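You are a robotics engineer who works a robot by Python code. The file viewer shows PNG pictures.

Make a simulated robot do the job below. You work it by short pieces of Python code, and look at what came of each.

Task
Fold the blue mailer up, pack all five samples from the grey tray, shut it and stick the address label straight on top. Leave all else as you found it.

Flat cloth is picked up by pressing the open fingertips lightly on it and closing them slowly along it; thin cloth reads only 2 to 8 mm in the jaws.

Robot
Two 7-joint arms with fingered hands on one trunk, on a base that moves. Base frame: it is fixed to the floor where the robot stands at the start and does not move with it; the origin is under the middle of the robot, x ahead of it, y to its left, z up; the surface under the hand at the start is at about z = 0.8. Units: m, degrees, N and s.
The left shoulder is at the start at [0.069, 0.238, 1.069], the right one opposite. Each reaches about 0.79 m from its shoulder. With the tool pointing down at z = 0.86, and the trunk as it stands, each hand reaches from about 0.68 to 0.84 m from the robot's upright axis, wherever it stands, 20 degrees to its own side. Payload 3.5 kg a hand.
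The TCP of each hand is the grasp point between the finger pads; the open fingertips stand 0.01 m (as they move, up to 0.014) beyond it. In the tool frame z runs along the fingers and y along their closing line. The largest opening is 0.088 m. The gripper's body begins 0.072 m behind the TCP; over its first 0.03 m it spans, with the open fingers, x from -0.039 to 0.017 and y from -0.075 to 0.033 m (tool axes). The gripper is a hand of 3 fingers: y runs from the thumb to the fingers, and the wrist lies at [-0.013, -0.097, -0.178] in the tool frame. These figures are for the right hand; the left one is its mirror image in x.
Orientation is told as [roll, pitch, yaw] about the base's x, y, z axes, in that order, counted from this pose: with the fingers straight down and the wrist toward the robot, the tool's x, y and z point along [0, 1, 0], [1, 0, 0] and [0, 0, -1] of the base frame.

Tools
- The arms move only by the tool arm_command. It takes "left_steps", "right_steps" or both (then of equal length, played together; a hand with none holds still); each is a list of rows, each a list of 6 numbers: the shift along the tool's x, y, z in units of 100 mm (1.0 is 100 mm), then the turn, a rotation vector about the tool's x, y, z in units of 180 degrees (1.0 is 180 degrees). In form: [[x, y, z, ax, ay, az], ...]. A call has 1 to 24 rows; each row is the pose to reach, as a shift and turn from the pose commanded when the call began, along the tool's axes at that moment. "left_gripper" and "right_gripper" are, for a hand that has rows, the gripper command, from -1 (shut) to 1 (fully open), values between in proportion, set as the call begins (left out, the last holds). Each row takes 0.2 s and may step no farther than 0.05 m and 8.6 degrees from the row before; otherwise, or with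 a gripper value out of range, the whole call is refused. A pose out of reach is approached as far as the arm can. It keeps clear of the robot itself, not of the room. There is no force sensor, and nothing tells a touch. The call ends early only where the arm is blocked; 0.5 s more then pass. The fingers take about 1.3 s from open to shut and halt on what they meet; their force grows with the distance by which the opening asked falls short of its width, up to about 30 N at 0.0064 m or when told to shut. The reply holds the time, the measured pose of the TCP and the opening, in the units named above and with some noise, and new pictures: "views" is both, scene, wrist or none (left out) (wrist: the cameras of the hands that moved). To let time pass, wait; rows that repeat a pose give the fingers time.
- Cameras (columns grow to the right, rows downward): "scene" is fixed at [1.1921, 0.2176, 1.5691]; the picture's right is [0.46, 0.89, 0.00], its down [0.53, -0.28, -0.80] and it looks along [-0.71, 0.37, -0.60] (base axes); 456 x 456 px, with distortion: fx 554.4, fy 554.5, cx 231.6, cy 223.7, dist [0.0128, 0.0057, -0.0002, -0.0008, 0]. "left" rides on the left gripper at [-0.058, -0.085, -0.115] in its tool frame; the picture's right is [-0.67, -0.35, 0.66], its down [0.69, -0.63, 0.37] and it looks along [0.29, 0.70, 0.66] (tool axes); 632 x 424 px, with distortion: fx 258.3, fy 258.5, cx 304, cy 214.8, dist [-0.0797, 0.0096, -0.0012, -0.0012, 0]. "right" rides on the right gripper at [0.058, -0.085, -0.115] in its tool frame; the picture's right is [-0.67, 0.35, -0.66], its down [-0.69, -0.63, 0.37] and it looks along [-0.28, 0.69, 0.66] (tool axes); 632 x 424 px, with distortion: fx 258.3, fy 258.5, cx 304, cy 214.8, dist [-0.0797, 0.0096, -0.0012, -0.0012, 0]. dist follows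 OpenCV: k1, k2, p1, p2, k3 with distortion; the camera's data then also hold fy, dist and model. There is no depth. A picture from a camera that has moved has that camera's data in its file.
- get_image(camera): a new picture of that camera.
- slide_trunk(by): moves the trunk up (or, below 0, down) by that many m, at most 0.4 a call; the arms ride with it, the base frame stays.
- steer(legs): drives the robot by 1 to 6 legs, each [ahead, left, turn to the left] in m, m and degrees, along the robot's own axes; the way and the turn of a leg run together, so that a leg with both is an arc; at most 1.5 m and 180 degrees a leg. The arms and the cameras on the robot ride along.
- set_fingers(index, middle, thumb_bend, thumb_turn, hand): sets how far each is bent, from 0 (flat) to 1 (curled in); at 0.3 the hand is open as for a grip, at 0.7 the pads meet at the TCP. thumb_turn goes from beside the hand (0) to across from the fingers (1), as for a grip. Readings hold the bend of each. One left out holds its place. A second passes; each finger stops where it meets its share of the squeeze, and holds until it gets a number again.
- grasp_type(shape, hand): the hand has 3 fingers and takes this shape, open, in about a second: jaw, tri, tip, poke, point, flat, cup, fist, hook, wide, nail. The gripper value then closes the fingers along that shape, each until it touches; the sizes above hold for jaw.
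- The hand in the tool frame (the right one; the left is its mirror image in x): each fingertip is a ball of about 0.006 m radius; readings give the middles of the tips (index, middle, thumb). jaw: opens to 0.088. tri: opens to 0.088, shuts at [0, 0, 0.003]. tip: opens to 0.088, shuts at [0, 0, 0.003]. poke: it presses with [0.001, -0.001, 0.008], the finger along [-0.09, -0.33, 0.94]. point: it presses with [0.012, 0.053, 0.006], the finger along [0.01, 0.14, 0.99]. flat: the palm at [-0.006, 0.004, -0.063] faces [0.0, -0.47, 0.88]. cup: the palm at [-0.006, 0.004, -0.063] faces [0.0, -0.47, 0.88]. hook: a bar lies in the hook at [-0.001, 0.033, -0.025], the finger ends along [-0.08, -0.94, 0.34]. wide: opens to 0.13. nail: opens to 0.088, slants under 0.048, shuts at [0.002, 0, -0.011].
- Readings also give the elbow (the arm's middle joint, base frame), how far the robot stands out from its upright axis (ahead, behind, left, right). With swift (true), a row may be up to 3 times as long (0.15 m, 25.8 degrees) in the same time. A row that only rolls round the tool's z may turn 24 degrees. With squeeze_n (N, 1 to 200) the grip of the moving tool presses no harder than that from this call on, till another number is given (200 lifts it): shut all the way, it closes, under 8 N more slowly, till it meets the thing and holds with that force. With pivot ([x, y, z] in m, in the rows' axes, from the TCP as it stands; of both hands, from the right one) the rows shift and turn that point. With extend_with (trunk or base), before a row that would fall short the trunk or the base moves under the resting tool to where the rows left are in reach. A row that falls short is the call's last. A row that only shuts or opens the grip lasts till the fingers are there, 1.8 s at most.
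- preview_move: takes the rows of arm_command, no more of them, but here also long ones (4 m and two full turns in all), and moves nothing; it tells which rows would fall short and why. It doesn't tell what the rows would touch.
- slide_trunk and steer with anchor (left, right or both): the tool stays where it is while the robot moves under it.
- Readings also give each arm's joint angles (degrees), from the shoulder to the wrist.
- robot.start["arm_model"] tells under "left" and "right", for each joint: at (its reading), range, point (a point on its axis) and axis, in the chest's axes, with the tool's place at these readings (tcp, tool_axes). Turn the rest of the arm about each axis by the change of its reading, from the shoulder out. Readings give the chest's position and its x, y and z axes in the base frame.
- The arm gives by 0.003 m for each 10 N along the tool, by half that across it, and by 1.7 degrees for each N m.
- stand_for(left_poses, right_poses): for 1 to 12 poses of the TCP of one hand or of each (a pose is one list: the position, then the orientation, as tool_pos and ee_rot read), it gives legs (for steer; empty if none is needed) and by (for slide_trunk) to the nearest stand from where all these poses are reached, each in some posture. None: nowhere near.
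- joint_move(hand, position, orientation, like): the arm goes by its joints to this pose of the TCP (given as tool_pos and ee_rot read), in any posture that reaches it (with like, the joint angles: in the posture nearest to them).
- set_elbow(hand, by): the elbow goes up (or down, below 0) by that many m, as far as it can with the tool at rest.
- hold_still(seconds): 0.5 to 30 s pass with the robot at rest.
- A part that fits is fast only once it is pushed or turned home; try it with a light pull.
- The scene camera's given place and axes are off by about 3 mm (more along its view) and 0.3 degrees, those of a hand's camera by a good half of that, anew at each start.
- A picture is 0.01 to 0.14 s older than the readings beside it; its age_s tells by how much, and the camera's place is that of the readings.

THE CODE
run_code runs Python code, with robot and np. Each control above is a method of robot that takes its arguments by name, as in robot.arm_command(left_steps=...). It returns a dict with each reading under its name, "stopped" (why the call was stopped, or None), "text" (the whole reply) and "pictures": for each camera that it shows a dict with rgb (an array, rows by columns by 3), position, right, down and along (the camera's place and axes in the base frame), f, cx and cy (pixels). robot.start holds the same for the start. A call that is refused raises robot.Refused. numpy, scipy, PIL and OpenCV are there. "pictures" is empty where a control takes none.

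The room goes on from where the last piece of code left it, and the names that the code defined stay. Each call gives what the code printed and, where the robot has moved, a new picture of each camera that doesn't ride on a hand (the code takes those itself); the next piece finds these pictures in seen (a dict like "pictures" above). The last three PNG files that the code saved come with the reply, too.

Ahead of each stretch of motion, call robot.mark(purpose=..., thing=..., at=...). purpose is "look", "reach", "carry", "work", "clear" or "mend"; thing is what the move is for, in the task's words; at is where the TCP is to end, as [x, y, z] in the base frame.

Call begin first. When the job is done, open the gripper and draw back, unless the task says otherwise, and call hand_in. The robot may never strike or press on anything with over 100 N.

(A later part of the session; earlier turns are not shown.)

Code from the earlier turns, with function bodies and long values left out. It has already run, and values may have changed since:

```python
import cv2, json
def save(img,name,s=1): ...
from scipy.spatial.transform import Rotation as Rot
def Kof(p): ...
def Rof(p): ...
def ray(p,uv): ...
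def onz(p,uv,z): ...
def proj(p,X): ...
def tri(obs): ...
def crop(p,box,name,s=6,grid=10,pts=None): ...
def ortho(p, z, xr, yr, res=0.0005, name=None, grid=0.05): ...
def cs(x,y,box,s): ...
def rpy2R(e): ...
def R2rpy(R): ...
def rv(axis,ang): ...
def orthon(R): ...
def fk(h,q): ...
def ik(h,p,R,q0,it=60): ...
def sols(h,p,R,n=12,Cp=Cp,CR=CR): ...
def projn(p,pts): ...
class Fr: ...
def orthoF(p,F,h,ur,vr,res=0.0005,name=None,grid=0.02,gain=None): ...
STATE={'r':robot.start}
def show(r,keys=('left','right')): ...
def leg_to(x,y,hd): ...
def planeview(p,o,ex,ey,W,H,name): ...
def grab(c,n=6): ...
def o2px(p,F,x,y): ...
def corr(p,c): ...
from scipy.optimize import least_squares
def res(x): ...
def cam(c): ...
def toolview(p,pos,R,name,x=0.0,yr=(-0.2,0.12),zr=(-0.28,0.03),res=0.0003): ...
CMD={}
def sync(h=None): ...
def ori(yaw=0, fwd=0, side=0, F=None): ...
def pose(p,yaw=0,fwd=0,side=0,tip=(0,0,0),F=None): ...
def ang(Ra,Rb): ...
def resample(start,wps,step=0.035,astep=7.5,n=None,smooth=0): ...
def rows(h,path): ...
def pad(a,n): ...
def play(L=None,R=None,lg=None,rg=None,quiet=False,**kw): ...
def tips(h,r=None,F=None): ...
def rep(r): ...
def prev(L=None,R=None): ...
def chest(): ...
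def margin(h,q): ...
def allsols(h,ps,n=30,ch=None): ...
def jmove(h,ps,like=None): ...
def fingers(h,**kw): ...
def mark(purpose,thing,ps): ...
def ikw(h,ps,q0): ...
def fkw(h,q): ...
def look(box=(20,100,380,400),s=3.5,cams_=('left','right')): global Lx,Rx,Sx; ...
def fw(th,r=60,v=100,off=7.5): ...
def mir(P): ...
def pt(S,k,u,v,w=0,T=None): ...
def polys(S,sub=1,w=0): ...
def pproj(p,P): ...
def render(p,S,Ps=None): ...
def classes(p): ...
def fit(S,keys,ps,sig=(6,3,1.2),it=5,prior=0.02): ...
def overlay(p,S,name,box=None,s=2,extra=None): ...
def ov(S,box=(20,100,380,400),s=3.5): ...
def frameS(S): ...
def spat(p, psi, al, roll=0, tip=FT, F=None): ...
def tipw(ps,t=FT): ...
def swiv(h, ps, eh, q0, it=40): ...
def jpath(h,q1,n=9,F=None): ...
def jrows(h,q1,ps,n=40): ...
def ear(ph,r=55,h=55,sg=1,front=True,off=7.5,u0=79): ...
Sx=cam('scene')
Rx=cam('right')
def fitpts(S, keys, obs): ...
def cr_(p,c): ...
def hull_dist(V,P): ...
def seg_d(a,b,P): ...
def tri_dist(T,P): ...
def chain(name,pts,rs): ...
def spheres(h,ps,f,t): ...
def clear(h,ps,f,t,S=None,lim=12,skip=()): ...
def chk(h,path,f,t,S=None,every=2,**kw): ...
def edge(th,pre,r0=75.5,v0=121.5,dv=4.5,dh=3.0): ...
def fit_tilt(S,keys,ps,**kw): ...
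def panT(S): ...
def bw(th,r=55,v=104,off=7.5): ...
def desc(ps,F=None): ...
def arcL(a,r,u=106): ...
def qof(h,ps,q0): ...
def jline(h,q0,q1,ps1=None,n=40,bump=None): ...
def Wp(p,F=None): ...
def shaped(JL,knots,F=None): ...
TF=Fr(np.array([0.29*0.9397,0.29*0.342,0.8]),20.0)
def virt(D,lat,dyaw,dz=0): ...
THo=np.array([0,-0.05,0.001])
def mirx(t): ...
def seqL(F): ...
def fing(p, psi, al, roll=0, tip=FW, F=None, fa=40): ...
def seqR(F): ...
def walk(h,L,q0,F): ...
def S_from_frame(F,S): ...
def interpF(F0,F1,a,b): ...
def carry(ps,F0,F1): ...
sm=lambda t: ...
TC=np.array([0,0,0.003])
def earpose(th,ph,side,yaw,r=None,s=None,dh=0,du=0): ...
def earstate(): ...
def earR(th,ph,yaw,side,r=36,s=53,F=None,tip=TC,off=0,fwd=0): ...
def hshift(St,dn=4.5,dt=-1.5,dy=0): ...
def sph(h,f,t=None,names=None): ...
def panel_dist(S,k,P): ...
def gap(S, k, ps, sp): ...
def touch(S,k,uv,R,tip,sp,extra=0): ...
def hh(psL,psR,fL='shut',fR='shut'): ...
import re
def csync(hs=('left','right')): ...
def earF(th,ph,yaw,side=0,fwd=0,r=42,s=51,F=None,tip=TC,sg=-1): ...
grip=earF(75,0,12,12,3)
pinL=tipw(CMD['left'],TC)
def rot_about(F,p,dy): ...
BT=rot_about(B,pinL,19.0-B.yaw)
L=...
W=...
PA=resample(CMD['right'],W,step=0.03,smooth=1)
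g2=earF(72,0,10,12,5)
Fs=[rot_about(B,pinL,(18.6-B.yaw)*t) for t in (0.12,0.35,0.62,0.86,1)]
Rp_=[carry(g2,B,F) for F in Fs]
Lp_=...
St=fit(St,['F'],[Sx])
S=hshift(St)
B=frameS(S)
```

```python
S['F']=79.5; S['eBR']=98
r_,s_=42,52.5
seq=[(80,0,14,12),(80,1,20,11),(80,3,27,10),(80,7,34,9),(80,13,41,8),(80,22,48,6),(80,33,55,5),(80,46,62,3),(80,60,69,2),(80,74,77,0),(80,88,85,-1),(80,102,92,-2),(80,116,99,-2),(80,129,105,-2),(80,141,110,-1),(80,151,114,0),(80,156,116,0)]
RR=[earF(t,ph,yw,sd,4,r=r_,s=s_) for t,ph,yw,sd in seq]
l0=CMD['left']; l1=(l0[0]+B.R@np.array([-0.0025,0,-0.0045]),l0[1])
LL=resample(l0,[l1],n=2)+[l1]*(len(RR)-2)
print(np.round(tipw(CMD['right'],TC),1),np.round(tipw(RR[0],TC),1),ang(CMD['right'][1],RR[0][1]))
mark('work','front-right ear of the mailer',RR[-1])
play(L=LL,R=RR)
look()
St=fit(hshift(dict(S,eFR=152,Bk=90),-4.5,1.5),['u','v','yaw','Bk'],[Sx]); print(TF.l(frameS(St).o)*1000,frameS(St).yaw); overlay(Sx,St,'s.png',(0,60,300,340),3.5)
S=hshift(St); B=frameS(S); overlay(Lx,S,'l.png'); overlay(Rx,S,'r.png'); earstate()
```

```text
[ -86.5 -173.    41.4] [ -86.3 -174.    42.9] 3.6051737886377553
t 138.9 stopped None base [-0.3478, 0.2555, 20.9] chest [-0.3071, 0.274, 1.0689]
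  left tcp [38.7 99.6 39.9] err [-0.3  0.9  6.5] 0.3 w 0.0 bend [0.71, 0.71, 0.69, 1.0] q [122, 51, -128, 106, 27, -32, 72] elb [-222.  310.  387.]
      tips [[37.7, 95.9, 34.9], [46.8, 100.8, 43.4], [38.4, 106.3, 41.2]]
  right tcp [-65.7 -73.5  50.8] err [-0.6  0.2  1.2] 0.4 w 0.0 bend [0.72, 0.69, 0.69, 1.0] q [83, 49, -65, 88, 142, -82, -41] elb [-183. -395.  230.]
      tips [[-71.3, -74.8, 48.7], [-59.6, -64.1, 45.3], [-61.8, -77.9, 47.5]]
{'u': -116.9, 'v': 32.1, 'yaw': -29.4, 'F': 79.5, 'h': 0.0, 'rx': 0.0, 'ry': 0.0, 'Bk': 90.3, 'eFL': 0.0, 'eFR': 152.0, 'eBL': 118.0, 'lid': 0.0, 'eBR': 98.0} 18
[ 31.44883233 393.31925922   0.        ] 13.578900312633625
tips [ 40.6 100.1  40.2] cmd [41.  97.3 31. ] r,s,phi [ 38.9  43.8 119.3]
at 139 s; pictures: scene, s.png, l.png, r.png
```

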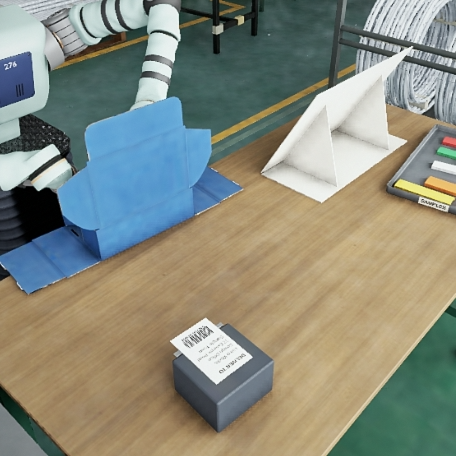

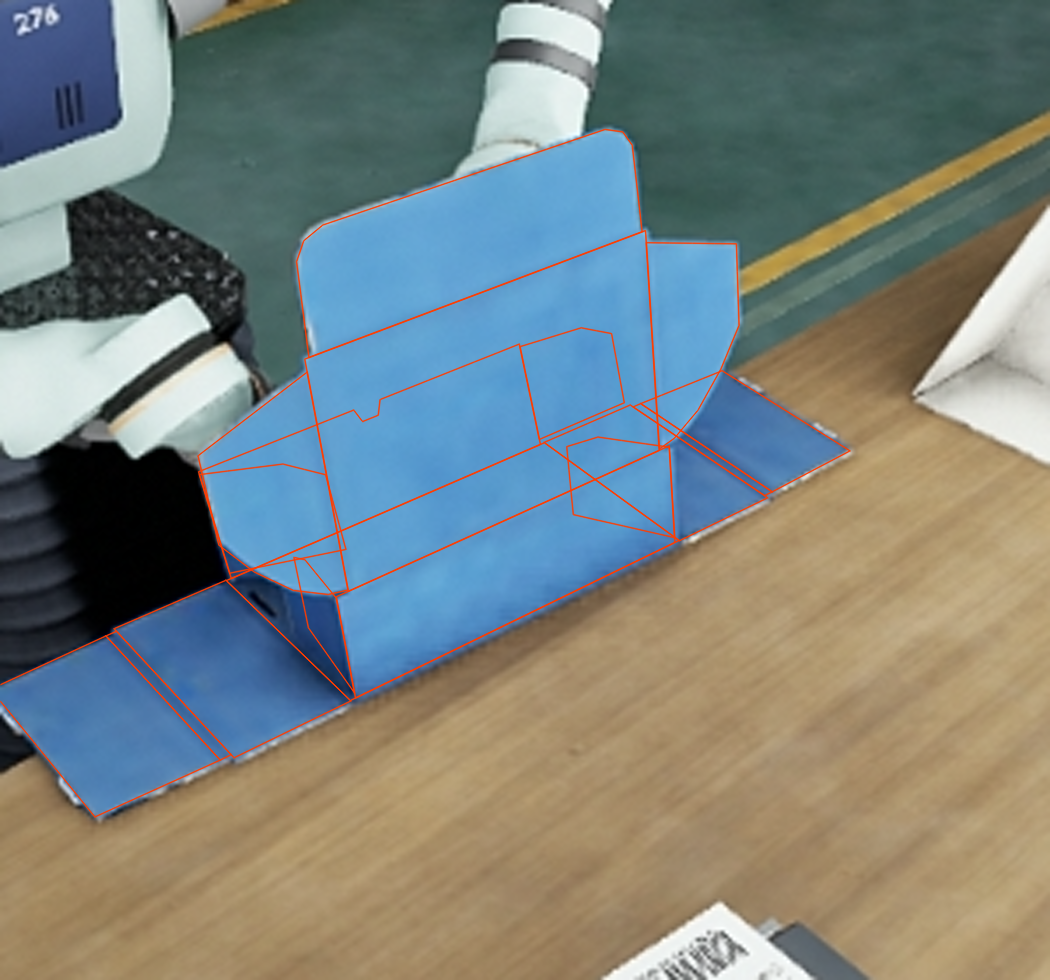

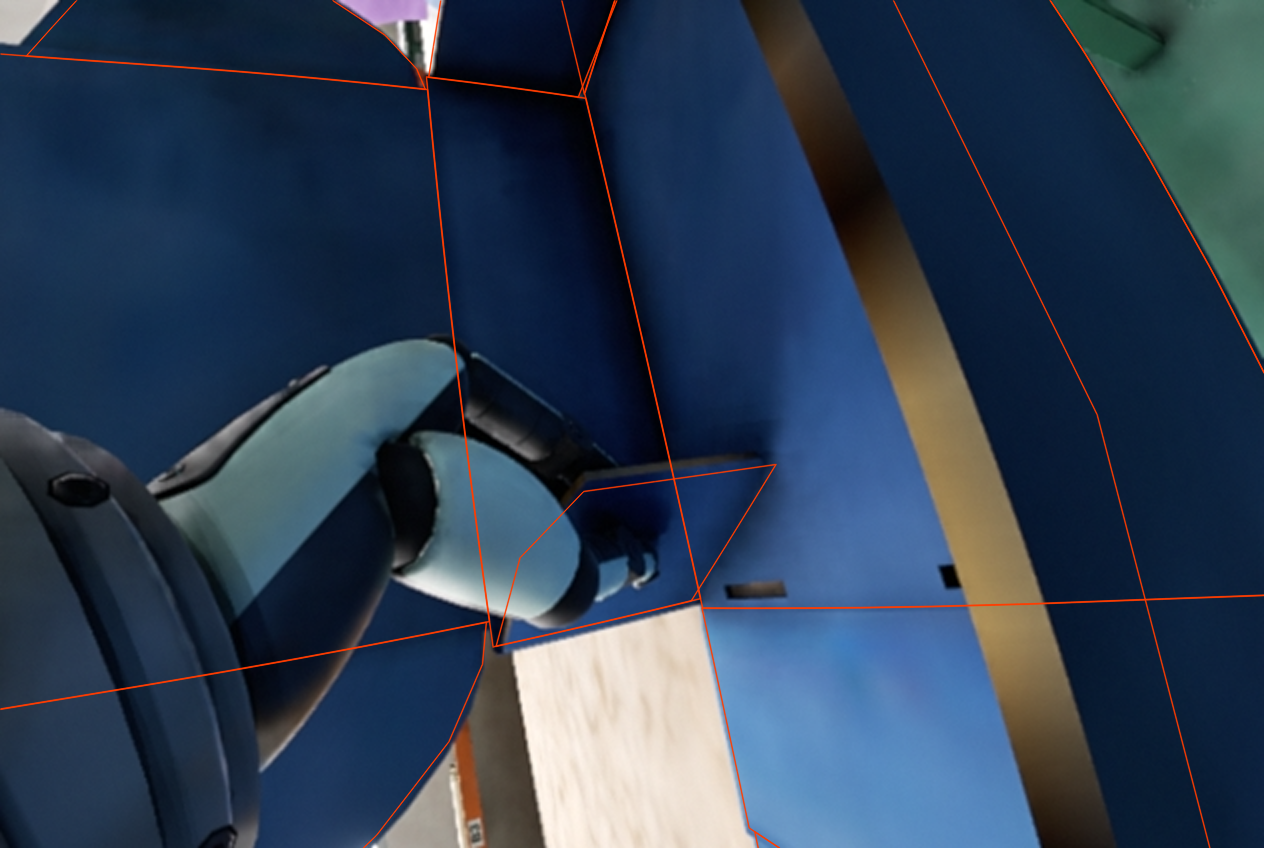

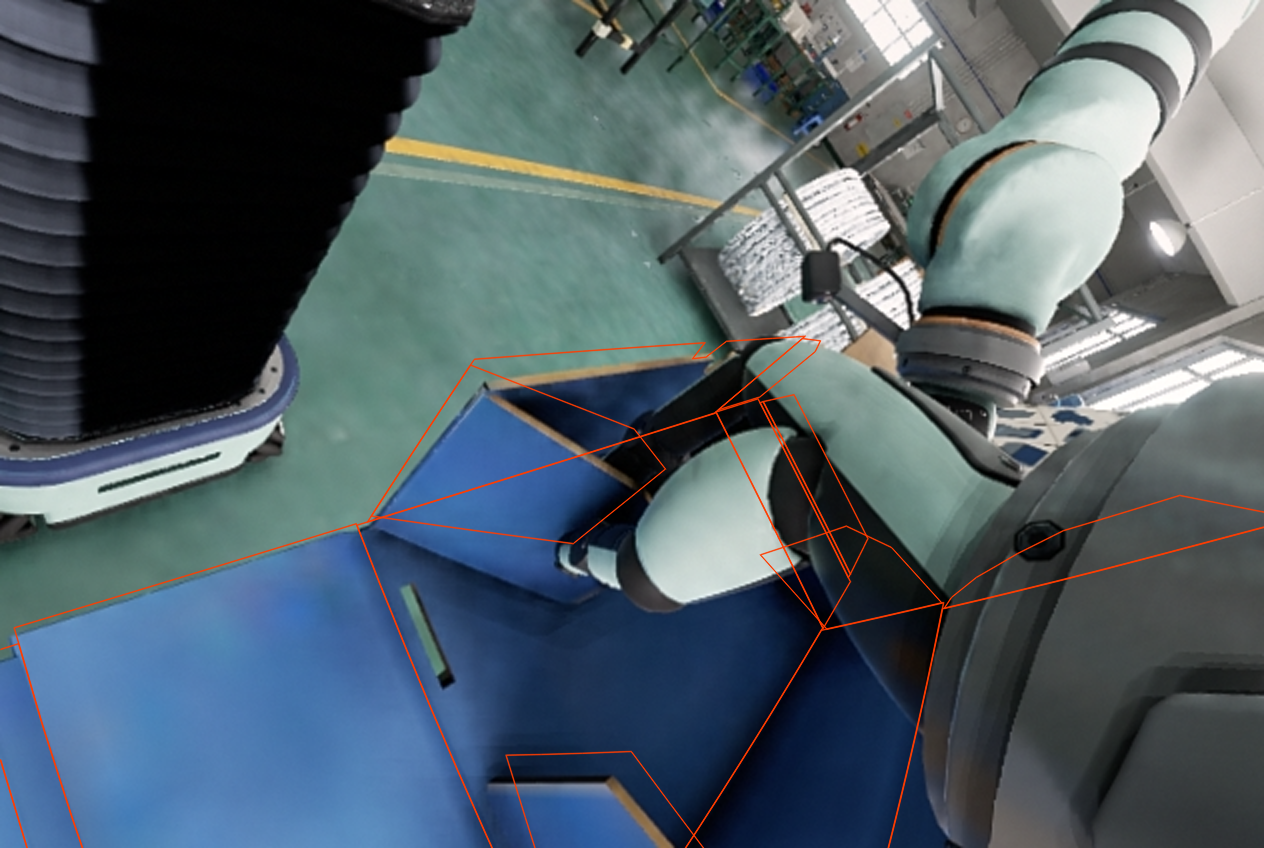

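```python
def fitp(S,keys,obs):
    def res(x):
        S2=dict(S,**dict(zip(keys,x))); T=panT(S2)
        return np.concatenate([pproj(p,np.array([pt(S2,k,u,v,T=T)]))[0]-np.array(uv) for p,k,(u,v),uv in obs])
    o=least_squares(res,[S.get(k,0) for k in keys]); print({k:round(x,1) for k,x in zip(keys,o.x)},np.round(o.fun,1)); return dict(S,**dict(zip(keys,o.x)))
S2=fitp(dict(S,F=85,eFR=140),['F','eFR'],[(Rx,'F',(-157,-121.5),(487/2,386/2)),(Rx,'eFR',(-83,-197),(577/2,603/2))])
S2=fitp(S2,['eBR'],[(Rx,'eBR',(83,-197),(488/2,781/2)),(Rx,'eBR',(138,-197),(612/2,779/2))])
rep(STATE['r'])
```

```text
{'F': np.float64(84.6), 'eFR': np.float64(135.2)} [ 0.3 -1.3 -4.8 -0.7]
{'eBR': np.float64(90.9)} [-3.7 -4.9 -3.2 -2.9]
t 138.9 stopped None base [-0.3478, 0.2555, 20.9] chest [-0.3071, 0.274, 1.0689]
  left tcp [39.1 97.3 39.9] err [-0.3  0.9  6.5] 0.3 w 0.0 bend [0.71, 0.71, 0.69, 1.0] q [122, 51, -128, 106, 27, -32, 72] elb [-237.  286.  387.]
      tips [[38.5, 93.5, 34.9], [47.2, 99.1, 43.4], [38.3, 103.9, 41.2]]
  right tcp [-51.4 -83.5  50.8] err [-0.6  0.1  1.2] 0.4 w 0.0 bend [0.72, 0.69, 0.69, 1.0] q [83, 49, -65, 88, 142, -82, -41] elb [-143. -413.  230.]
      tips [[-56.9, -85.2, 48.7], [-46.0, -73.7, 45.3], [-47.2, -87.6, 47.5]]
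at 139 s; pictures: none, as the robot has not moved
```

```python
S=dict(S2); pinL=tipw(CMD['left'],TC)
r_,s_=42.5,50.5
RR=[earF(t,ph,yw,sd,4,r=r_,s=s_) for t,ph,yw,sd in [(84,147,124,0),(83,155,127,1),(82,162,129,2),(83,152,125,1),(84,138,118,0),(85,124,111,-1)]]
for t,ph,yw,sd,dy in [(86,111,104,-2,0.6),(87,99,97,-3,1.8),(88,89,90,-4,3.2),(88,84,85,-4,4.0)]:
    RR.append(earF(t,ph,yw,sd,4,r=r_,s=s_,F=rot_about(B,pinL,dy)))
print(np.round(tipw(CMD['right'],TC),1),np.round(tipw(RR[0],TC),1),ang(CMD['right'][1],RR[0][1]))
mark('work','front-right ear of the mailer',RR[-1])
play(R=RR)
look()
St=fit(hshift(S_from_frame(rot_about(B,pinL,3),dict(S,eFR=85,F=87,Bk=90)),-4.5,1.5),['u','v','yaw','Bk'],[Sx]); print(TF.l(frameS(St).o)*1000,frameS(St).yaw); overlay(Sx,St,'s.png',(0,60,300,340),3.5)
S=hshift(St); B=frameS(S); overlay(Lx,S,'l.png'); overlay(Rx,S,'r.png'); earstate()
```

```text
[-51.  -83.5  46.6] [-56.1 -79.1  46.6] 3.5151476334669263
t 141.5 stopped None base [-0.3479, 0.2555, 20.9] chest [-0.3076, 0.2745, 1.0693]
  left tcp [38.9 97.6 39.6] err [-0.6  1.2  6.2] 0.3 w 0.0 bend [0.71, 0.71, 0.69, 1.0] q [122, 51, -128, 106, 27, -32, 72] elb [-237.  286.  387.]
      tips [[38.2, 93.8, 34.6], [47.0, 99.5, 43.1], [38.1, 104.3, 40.9]]
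  right tcp [ -15.3 -129.7   49.5] err [-0.6  1.7  0.8] 0.7 w 0.0 bend [0.71, 0.71, 0.69, 1.0] q [79, 63, -66, 101, 119, -57, -20] elb [-172. -476.  245.]
      tips [[-19.4, -127.3, 46.2], [-6.2, -125.9, 47.0], [-16.6, -135.7, 46.6]]
{'u': -111.5, 'v': 23.3, 'yaw': -25.4, 'F': 87.0, 'h': 0.0, 'rx': 0.0, 'ry': 0.0, 'Bk': 90.0, 'eFL': 0.0, 'eFR': 85.0, 'eBL': 118.0, 'lid': 0.0, 'eBR': 90.9} 16
[ 39.84633538 387.33193359   0.        ] 17.624655714661298
tips [ 38.7 103.   39.9] cmd [39.1 99.8 31. ] r,s,phi [ 38.4  44.3 114.7]
at 141 s; pictures: scene, s.png, l.png, r.png
```

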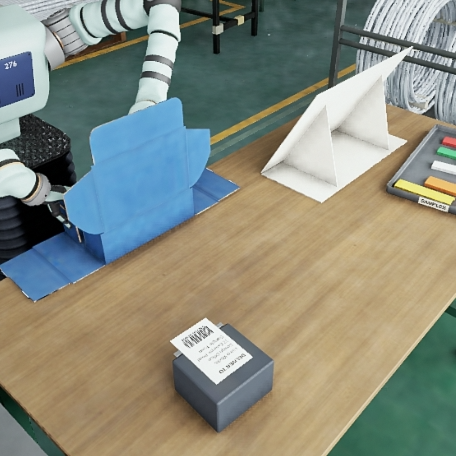

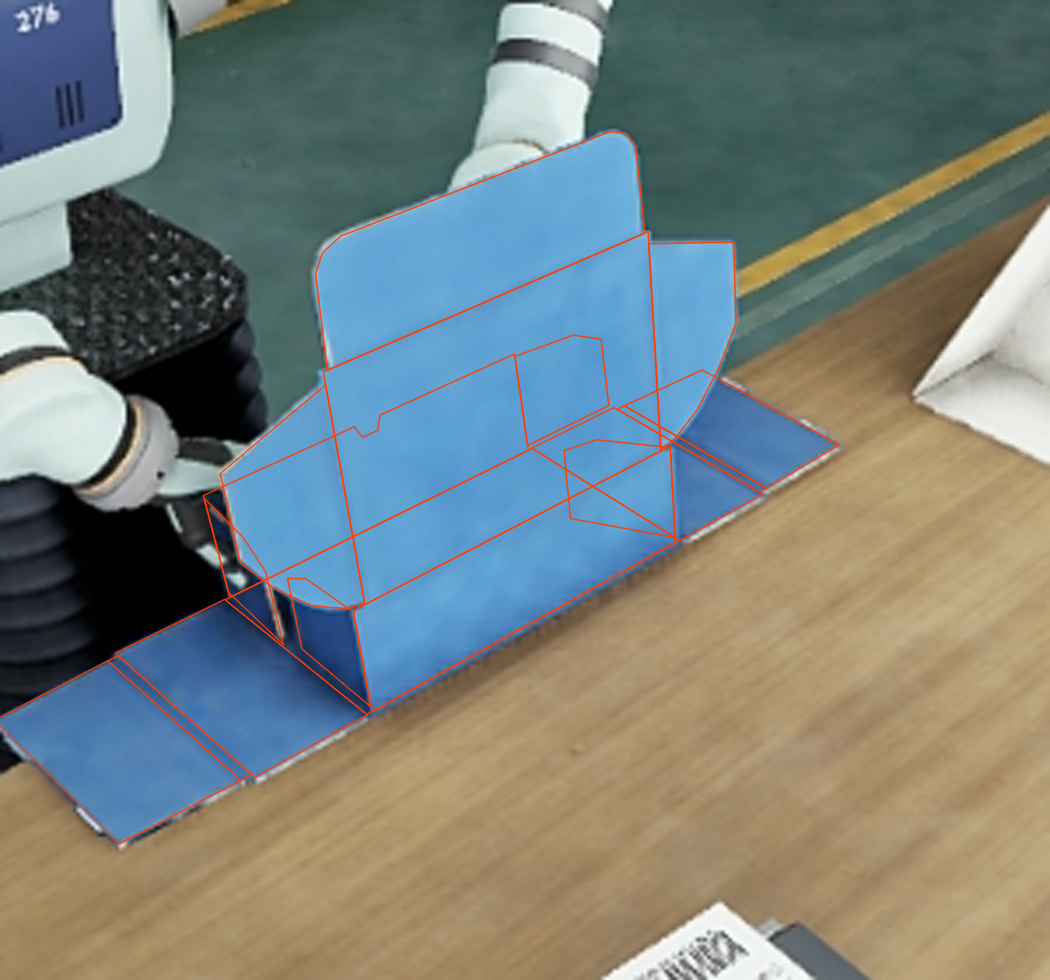

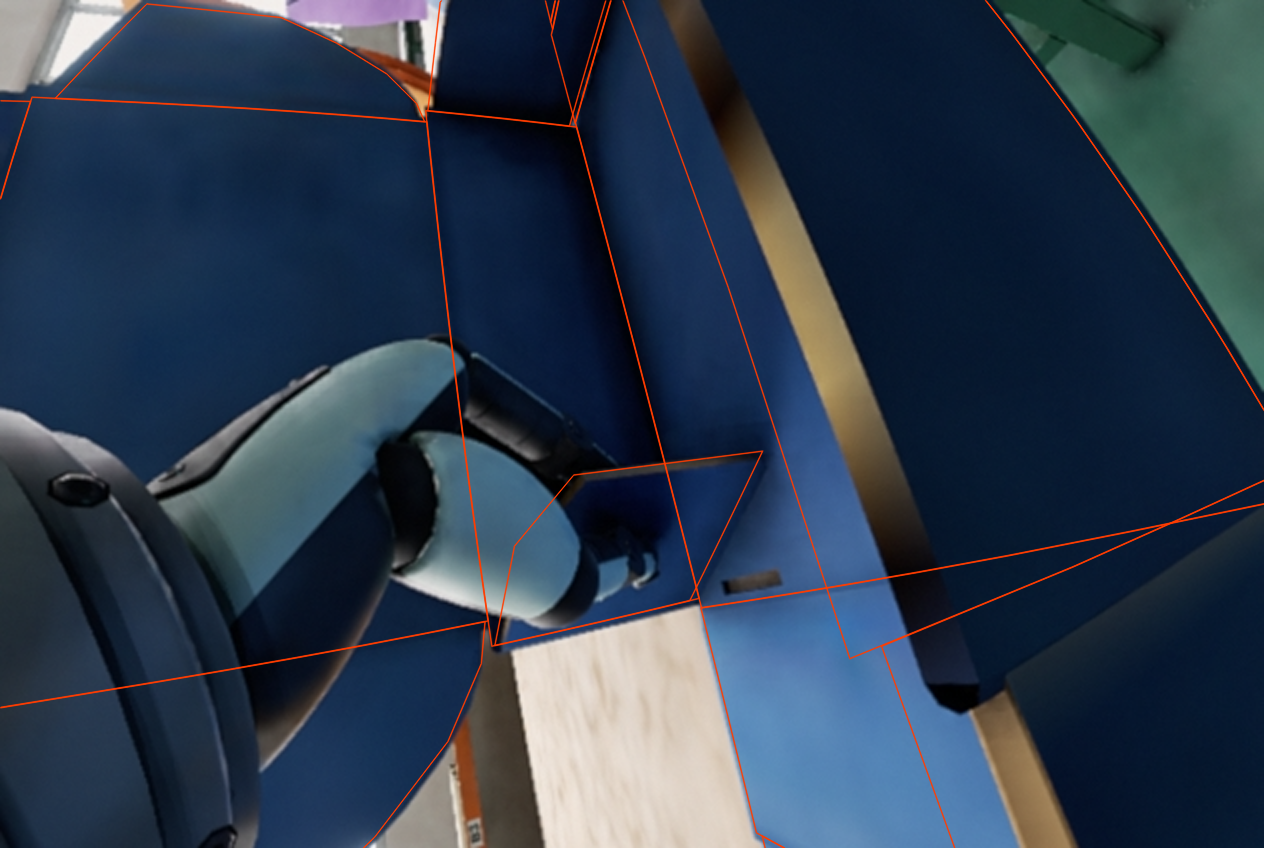

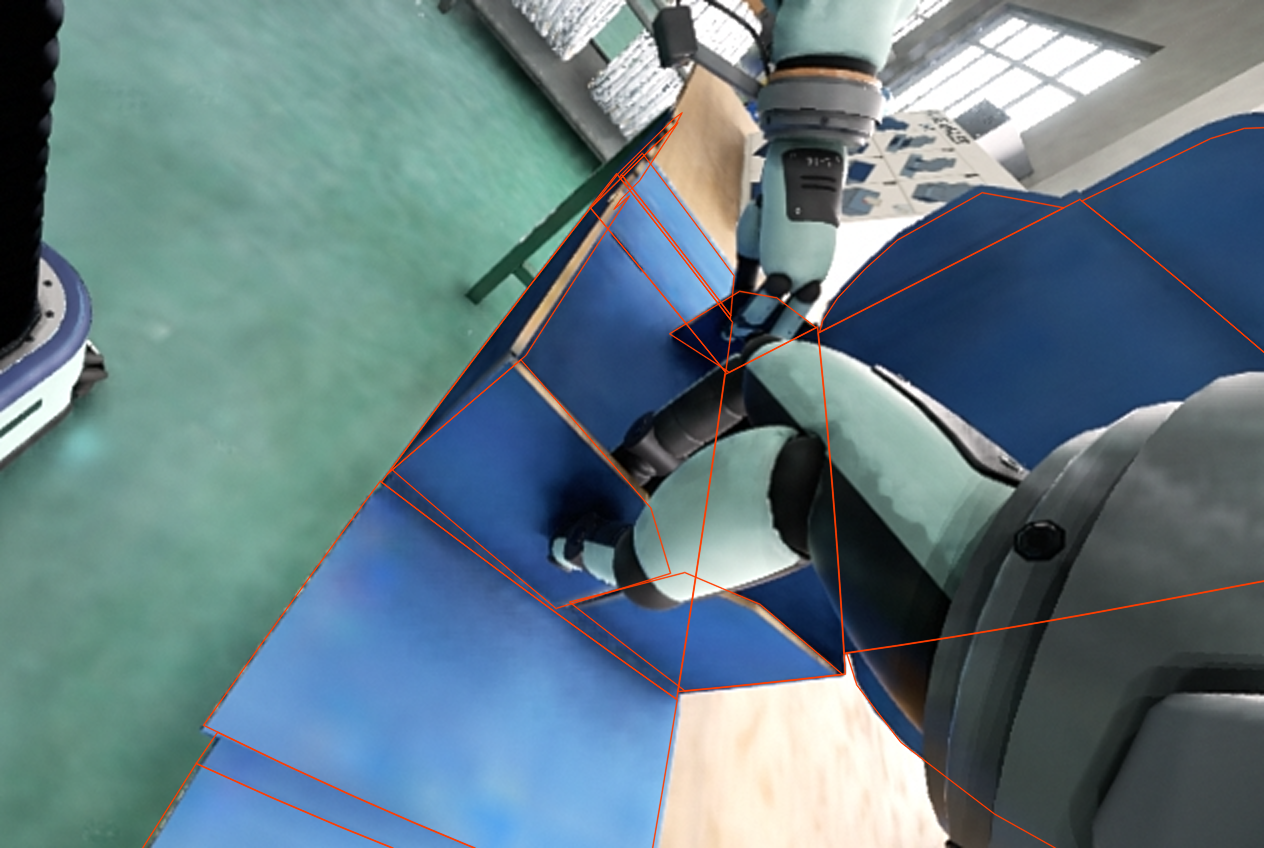

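```python
print(desc(CMD['left']))
l0=CMD['left']; Rz=Rot.from_euler('z',4,degrees=True).as_matrix()
l1=(l0[0]+B.R@np.array([0.004,-0.0055,-0.0015]),Rz@l0[1])
c=CMD['right']; p_=tipw(c,TC); print(p_)
W=[pose(p_+np.array([0,-2,2]),83,4,-4,tip=TC),pose(p_+np.array([-3,-6,25]),80,5,-4,tip=TC),pose(p_+np.array([-10,-22,52]),76,8,-4,tip=TC),pose(p_+np.array([-22,-55,64]),71,12,-3,tip=TC),pose(p_+np.array([-36,-95,60]),66,16,-2,tip=TC),pose(p_+np.array([-52,-135,46]),60,20,-1,tip=TC)]
RR=[c]+W
LL=resample(l0,[l1],n=2)+[l1]*(len(RR)-2)
mark('clear','front-right ear of the mailer',RR[-1])
play(L=LL,R=RR,rg=0.8)
mark('reach','right side panel of the mailer',RR[-1])
fingers('right',index=0.0,middle=0.0)
look()
St=fit(hshift(dict(S,eFR=80,F=73),-4.5,1.5),['u','v','yaw','Bk'],[Sx]); St=fit(St,['F','eFR'],[Sx]); print(TF.l(frameS(St).o)*1000,frameS(St).yaw); overlay(Sx,St,'s.png',(0,60,300,340),3.5)
S=hshift(St); B=frameS(S); overlay(Lx,S,'l.png'); overlay(Rx,S,'r.png'); earstate()
```

```text
([38.0, 99.0, 33.0], [[0.71, 0.4, 0.59], [0.48, -0.88, 0.02], [0.52, 0.27, -0.81]])
[ -32.3444731  -124.22145508   45.72687999]
t 143.6 stopped None base [-0.3478, 0.2555, 20.9] chest [-0.3082, 0.2728, 1.0698]
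  left tcp [39.8 92.6 38.5] err [-1.8 -0.9  6.6] 0.2 w 0.0 bend [0.71, 0.71, 0.69, 1.0] q [123, 48, -128, 105, 32, -36, 75] elb [-219.  293.  390.]
      tips [[39.0, 89.5, 33.1], [47.8, 94.4, 42.0], [39.4, 100.6, 38.3]]
  right tcp [ -84.7 -258.8   95.3] err [0.2 1.3 0.8] 0.3 w 0.0808 bend [0.33, 0.34, 0.33, 0.98] q [51, 100, -49, 123, 136, -25, -39] elb [-371. -565.  314.]
      tips [[-66.7, -217.4, 107.4], [-55.0, -225.6, 106.6], [-105.8, -296.8, 76.4]]
right [0.02, 0.0, 0.32, 0.99] [[0.0097, 0.0772, -0.0164], [-0.0085, 0.089, -0.0158], [0.0005, -0.0455, 0.0015]] None
{'u': -112.9, 'v': 19.7, 'yaw': -25.9, 'F': 73.0, 'h': 0.0, 'rx': 0.0, 'ry': 0.0, 'Bk': 90.0, 'eFL': 0.0, 'eFR': 80.0, 'eBL': 118.0, 'lid': 0.0, 'eBR': 90.9} 14
{'u': -112.9, 'v': 19.7, 'yaw': -25.9, 'F': 73.0, 'h': 0.0, 'rx': 0.0, 'ry': 0.0, 'Bk': 90.0, 'eFL': 0.0, 'eFR': 80.0, 'eBL': 118.0, 'lid': 0.0, 'eBR': 90.9} 14
[ 39.97946761 383.45061192   0.        ] 17.05143418772052
tips [ 40.  100.5  37.8] cmd [41.8 98.7 29.5] r,s,phi [ 36.4  44.3 118.3]
at 145 s; pictures: scene, s.png, l.png, r.png
```

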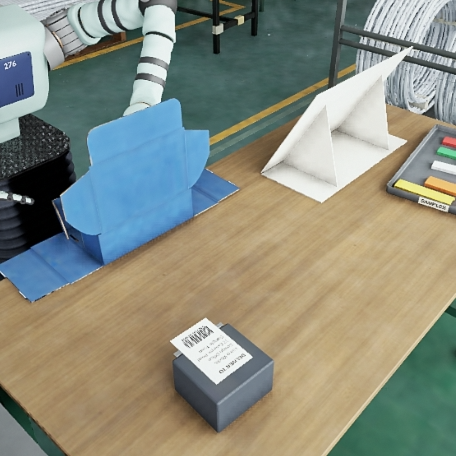

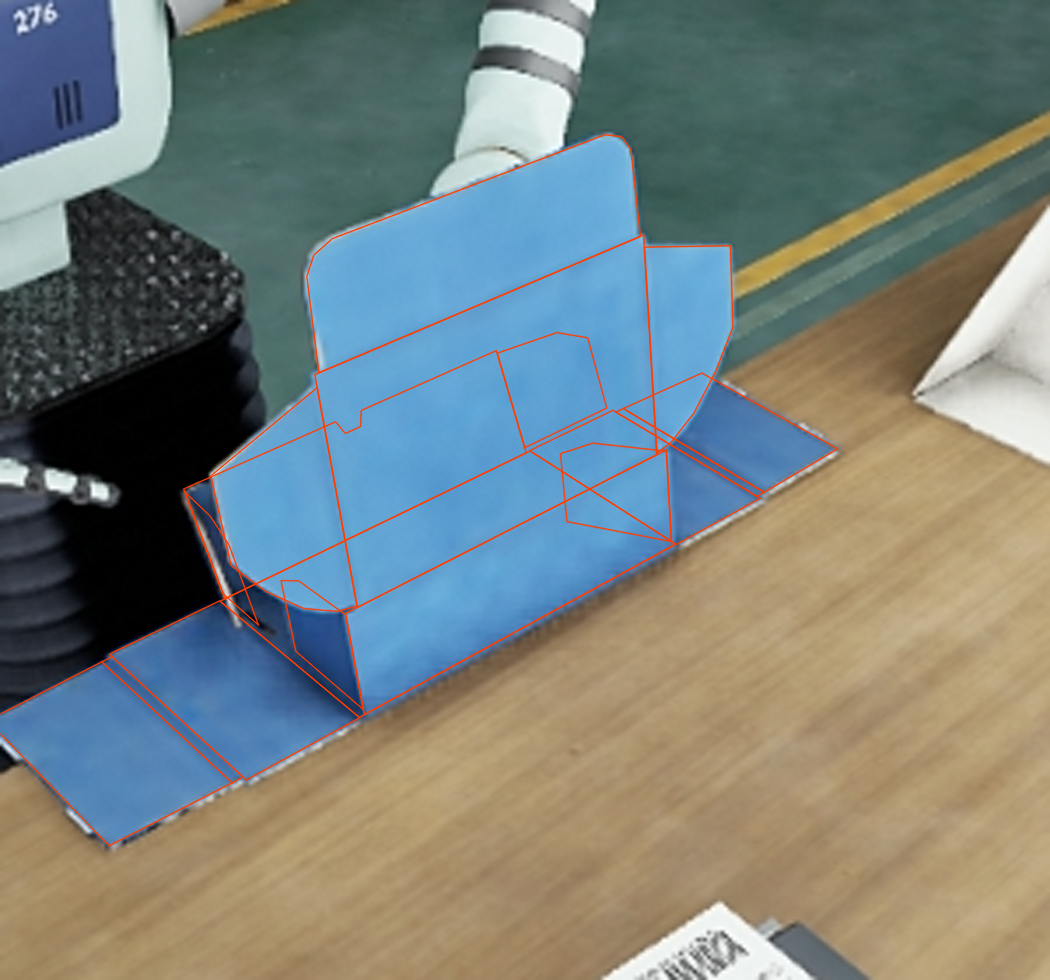

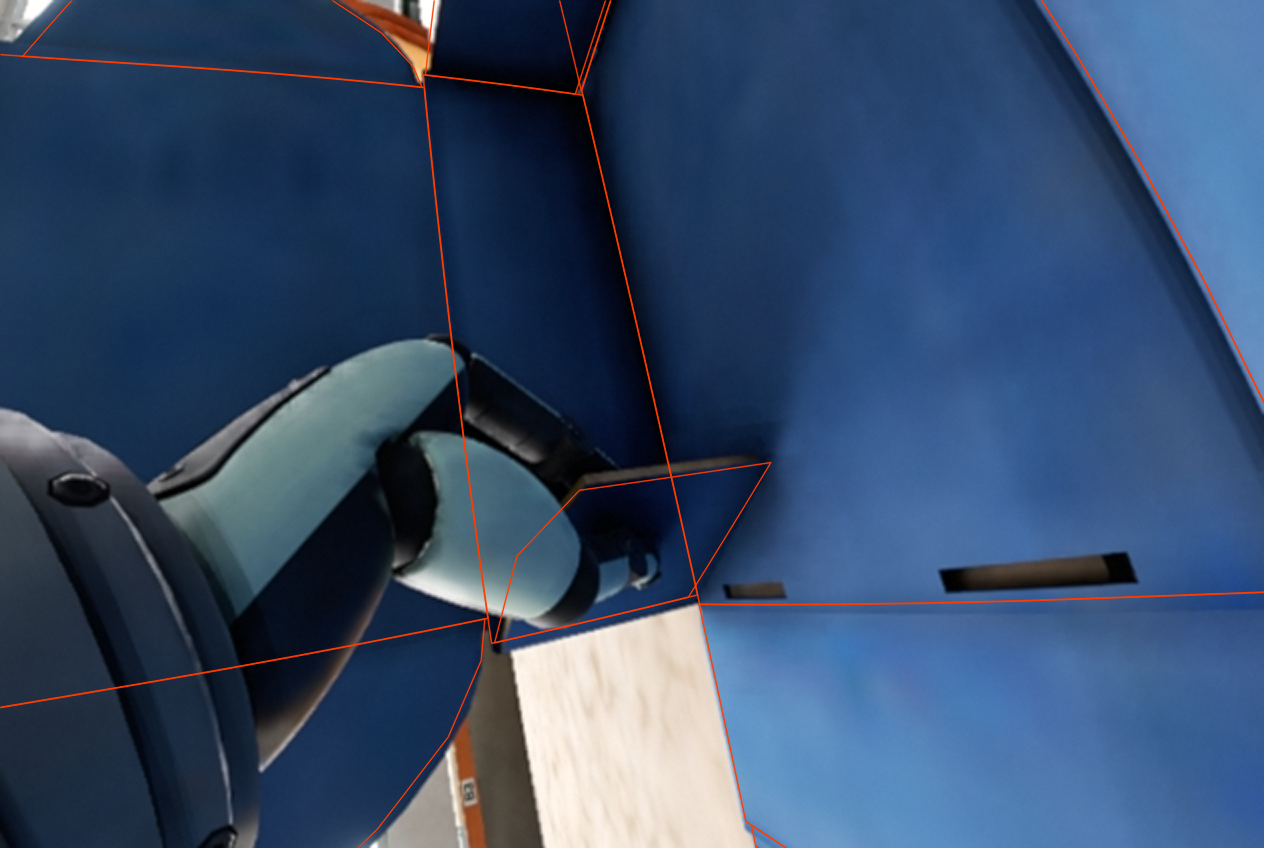

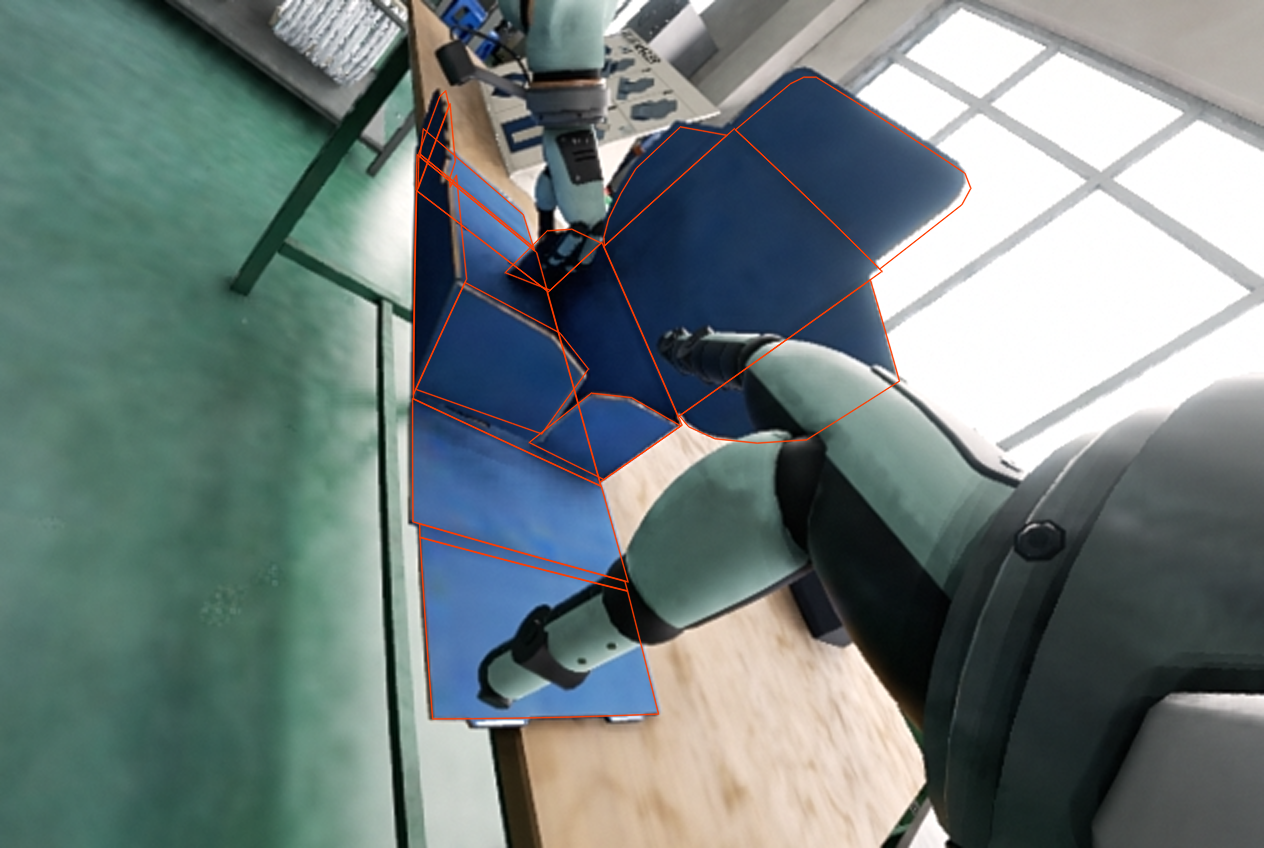

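```python
print('edge',np.round(B.l(onz(Rx,np.array([521/2,728/2]),0.8))*1000),np.round(B.l(onz(Rx,np.array([540/2,846/2]),0.8))*1000))
S2=fitp(dict(S),['F','eFR'],[(Rx,'F',(-157,-121.5),(459/2,283/2)),(Sx,'eFR',(-83,-197),cs(238,625,(0,60,300,340),3.5))])
S=dict(S2)
MF=np.array([-0.0085,0.089,-0.0158]); spf=sph('right','flat')
def sideS(sg,io,**kw): 
    k='R'; return dict(S,**{'s'+k:sg,'roll'+k:io},**kw)
print(np.round(B.l(pt(sideS(90,90),'iR',0,-284))*1000,1),np.round(B.l(pt(sideS(90,180),'iR',0,-284))*1000,1))
SP=[]
for sg,io,u_,rho,psi,al in [(0,0,-50,50,42,13),(5,0,-50,50,42,13),(12,0,-50,50,43,13),(21,0,-48,51,45,14),(31,0,-46,52,48,15),(42,0,-44,53,52,16),(53,0,-42,54,56,18),(64,0,-40,55,61,20),(75,0,-40,56,66,22),(85,0,-40,56,71,24),(90,5,-40,56,75,25),(90,20,-40,56,78,26),(90,40,-40,55,81,27),(90,60,-40,54,84,28),(90,80,-40,53,87,29),(90,98,-40,52,89,30)]:
    Sk=sideS(sg,io); R_=fing((0,0,0),psi,al,tip=MF,fa=41)[1]
    ps,who=touch(Sk,'iR',(u_,-209-rho),R_,MF,spf); SP.append(ps)
    print(sg,io,who,np.round(tipw(ps,MF)),np.round(tipw(ps,THo)),clear('right',ps,'flat','open',Sk,lim=10))
```

```text
edge [ -29. -288.    0.] [ -28. -330.    0.]
{'F': np.float64(70.9), 'eFR': np.float64(71.2)} [ 0.2 -3.6  0.8  2.2]
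[  0.  -45.1  83.4] [  -0.  -118.     3.5]
0 0 mid [ -50. -259.  -11.] [-132. -321. -106.] iR:mid 0,midtip 5,idx 5,idxtip 6
5 0 mid [ -50. -259.    3.] [-132. -322.  -92.] iR:mid 0,midtip 3,idx 3,idxtip 3
12 0 idxtip [ -50. -258.   22.] [-131. -321.  -73.] iR:mid 0,midtip 0,idx 0,idxtip 0
21 0 idxtip [ -48. -254.   42.] [-128. -322.  -52.] iR:mid 2,midtip 1,idx 1,idxtip 0
31 0 idxtip [ -46. -246.   64.] [-123. -319.  -28.] iR:mid 4,midtip 2,idx 2,idxtip 0
42 0 idxtip [ -44. -233.   87.] [-117. -312.   -3.] iR:mid 6,midtip 2,idx 3,idxtip 0
53 0 idxtip [ -42. -215.  107.] [-111. -302.   21.] iR:mid 6,midtip 2,idx 4,idxtip 0
64 0 idxtip [ -40. -192.  123.] [-102. -287.   41.] iR:mid 6,midtip 1,idx 5,idxtip 0
75 0 midtip [ -40. -168.  135.] [ -95. -270.   57.] iR:mid 6,midtip 0,idx 7,idxtip 1
85 0 midtip [ -40. -144.  140.] [ -87. -253.   66.] iR:mid 7,midtip 0,idxtip 3
90 5 midtip [ -40. -127.  142.] [ -79. -240.   70.] iR:mid 8,midtip 0,idxtip 5
90 20 midtip [ -40. -111.  140.] [ -74. -228.   71.] iR:mid 8,midtip 0,idxtip 6
90 40 midtip [-40. -93. 132.] [ -68. -212.   64.] iR:mid 8,midtip 0,idxtip 6
90 60 midtip [-40. -78. 118.] [ -61. -201.   52.] iR:mid 6,midtip 0,idxtip 5
90 80 midtip [-40. -70. 100.] [ -55. -194.   37.] iR:mid 4,midtip 0,idx 7,idxtip 3
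90 98 midtip [-40. -67.  83.] [ -51. -193.   22.] rR:idx 10 | iR:mid 2,midtip 0,idx 2,idxtip 0
at 145 s; pictures: none, as the robot has not moved
```

```python
print(np.round(tipw(CMD['right'],MF)))
W=[fing((-88,-235,80),55,22,tip=MF,fa=41),fing((-102,-285,20),46,16,tip=MF,fa=41),fing((-96,-296,-12),42,13,tip=MF,fa=41),fing((-74,-280,-17),42,13,tip=MF,fa=41),fing((-51,-260,-16),42,13,tip=MF,fa=41)]
PA=resample(CMD['right'],W,step=0.035,smooth=1)
chk('right',PA,'flat','open',S,every=1,lim=14)
for o in walk('right',[('a',CMD['right'])]+[(i,p) for i,p in enumerate(PA+SP)],STATE['r']['right_joint angles'],B)[::2]: print(o)
prev(R=PA+SP)
```

```text
[ -37. -193.  140.]
0 [37, 101, -43, 125, 147, -16, -58]  
1 [12, 99, -23, 126, 159, -13, -77]  
2 [-4, 92, -11, 125, 159, -14, -84]  
3 [-12, 83, -7, 123, 157, -14, -89]  
4 [-15, 74, -6, 120, 156, -16, -94]  
5 [-14, 65, -7, 116, 154, -17, -97]  iR:midtip 12
6 [-8, 62, -12, 113, 153, -15, -98]  iR:mid 8,midtip 7
7 [0, 63, -18, 111, 151, -11, -97]  iR:mid 5,midtip 10,idx 10,idxtip 11
('a', [51, 99, -49, 123, 134, -25, -38], True, 21, [-364, -567, 310])
(1, [13, 99, -25, 126, 162, -13, -80], True, 2, [-404, -579, 294])
(3, [-12, 84, -7, 123, 160, -13, -92], True, 4, [-466, -586, 221])
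(5, [-14, 66, -8, 116, 157, -16, -100], True, 7, [-511, -562, 141])
(7, [0, 63, -19, 111, 154, -11, -100], True, 10, [-466, -551, 115])
(9, [0, 67, -18, 114, 154, -8, -98], True, 10, [-462, -559, 130])
(11, [1, 76, -18, 118, 157, -8, -94], True, 7, [-445, -574, 172])
(13, [10, 86, -22, 120, 162, -12, -87], True, 2, [-411, -580, 225])
(15, [37, 93, -42, 120, 158, -19, -71], True, 6, [-367, -571, 272])
(17, [59, 89, -56, 116, 148, -31, -54], True, 16, [-323, -553, 277])
(19, [67, 82, -59, 111, 146, -39, -49], True, 18, [-291, -535, 266])
(21, [70, 74, -62, 105, 144, -45, -48], True, 20, [-260, -511, 248])
(23, [70, 68, -64, 99, 144, -50, -52], True, 20, [-243, -492, 228])
every row is in reach
right fingertips at the last pose, as now bent (base frame): [[0.151, 0.382, 0.879], [0.166, 0.398, 0.883], [0.191, 0.278, 0.822]]
at 145 s; pictures: scene
```

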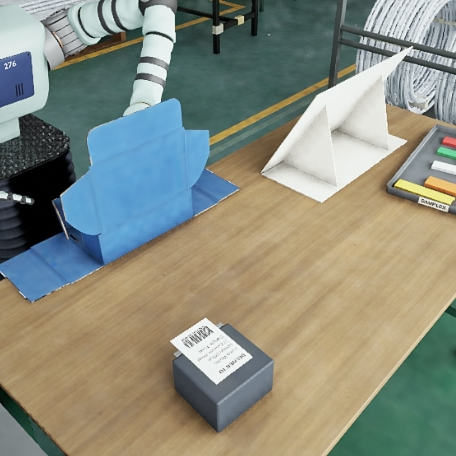

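```python
mark('reach','right side panel of the mailer',PA[-1])
play(R=PA)
Rq=cam('right'); overlay(Rq,S,'r0.png')
t=tips('right'); print(t)
if abs(t[1][0]+51)<6 and t[1][2]<-11:
    mark('work','right side wall of the mailer',SP[4])
    play(R=SP[:5])
    look(cams_=('right',))
    St=fit(hshift(dict(S,sR=28),-4.5,1.5),['u','v','yaw','sR'],[Sx]); print(TF.l(frameS(St).o)*1000,frameS(St).yaw); overlay(Sx,St,'s.png',(0,60,300,340),3.5)
    overlay(Rx,hshift(St),'r.png')
```

```text
t 147.0 stopped None base [-0.3479, 0.2555, 20.9] chest [-0.3084, 0.2728, 1.0681]
  left tcp [38.3 96.9 38.3] err [-2.  -0.9  6.4] 0.2 w 0.0 bend [0.71, 0.71, 0.69, 1.0] q [123, 48, -128, 105, 32, -35, 75] elb [-224.  293.  389.]
      tips [[37.5, 93.8, 32.9], [46.4, 98.8, 41.8], [37.9, 104.9, 38.1]]
  right tcp [-105.6 -296.2  -80.3] err [-2.3 -0.5  0.8] 0.5 w 0.1145 bend [0.0, 0.0, 0.32, 0.99] q [-3, 60, -14, 112, 134, -13, -80] elb [-478. -545.  105.]
      tips [[-71.3, -252.8, -16.0], [-52.7, -260.5, -15.7], [-132.3, -319.5, -109.6]]
[[ -71.30635685 -252.82980592  -15.96353249]
 [ -52.72494318 -260.4838169   -15.66826704]
 [-132.29180406 -319.47844383 -109.62021561]]
t 149.3 stopped None base [-0.3479, 0.2555, 20.9] chest [-0.3092, 0.2726, 1.0689]
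  left tcp [38.5 96.9 38.4] err [-1.7 -0.8  6.5] 0.2 w 0.0 bend [0.71, 0.71, 0.69, 1.0] q [123, 48, -128, 105, 32, -35, 75] elb [-224.  293.  389.]
      tips [[37.7, 93.8, 33.0], [46.6, 98.8, 41.9], [38.1, 104.9, 38.2]]
  right tcp [ -93.6 -287.4    0.9] err [ 2.2  1.4 -0.1] 0.6 w 0.1226 bend [0.0, 0.0, 0.32, 1.0] q [3, 79, -15, 120, 140, -12, -70] elb [-436. -574.  189.]
      tips [[-64.1, -238.1, 73.3], [-41.9, -245.8, 62.9], [-118.2, -315.4, -26.4]]
{'u': -112.6, 'v': 18.8, 'yaw': -25.5, 'F': 70.9, 'h': 0.0, 'rx': 0.0, 'ry': 0.0, 'Bk': 90.0, 'eFL': 0.0, 'eFR': 71.2, 'eBL': 118.0, 'lid': 0.0, 'eBR': 90.9, 'sR': 37.4} 18
[ 40.64592762 382.76156834   0.        ] 17.450149562529578
at 149 s; pictures: scene, r0.png, s.png, r.png
```

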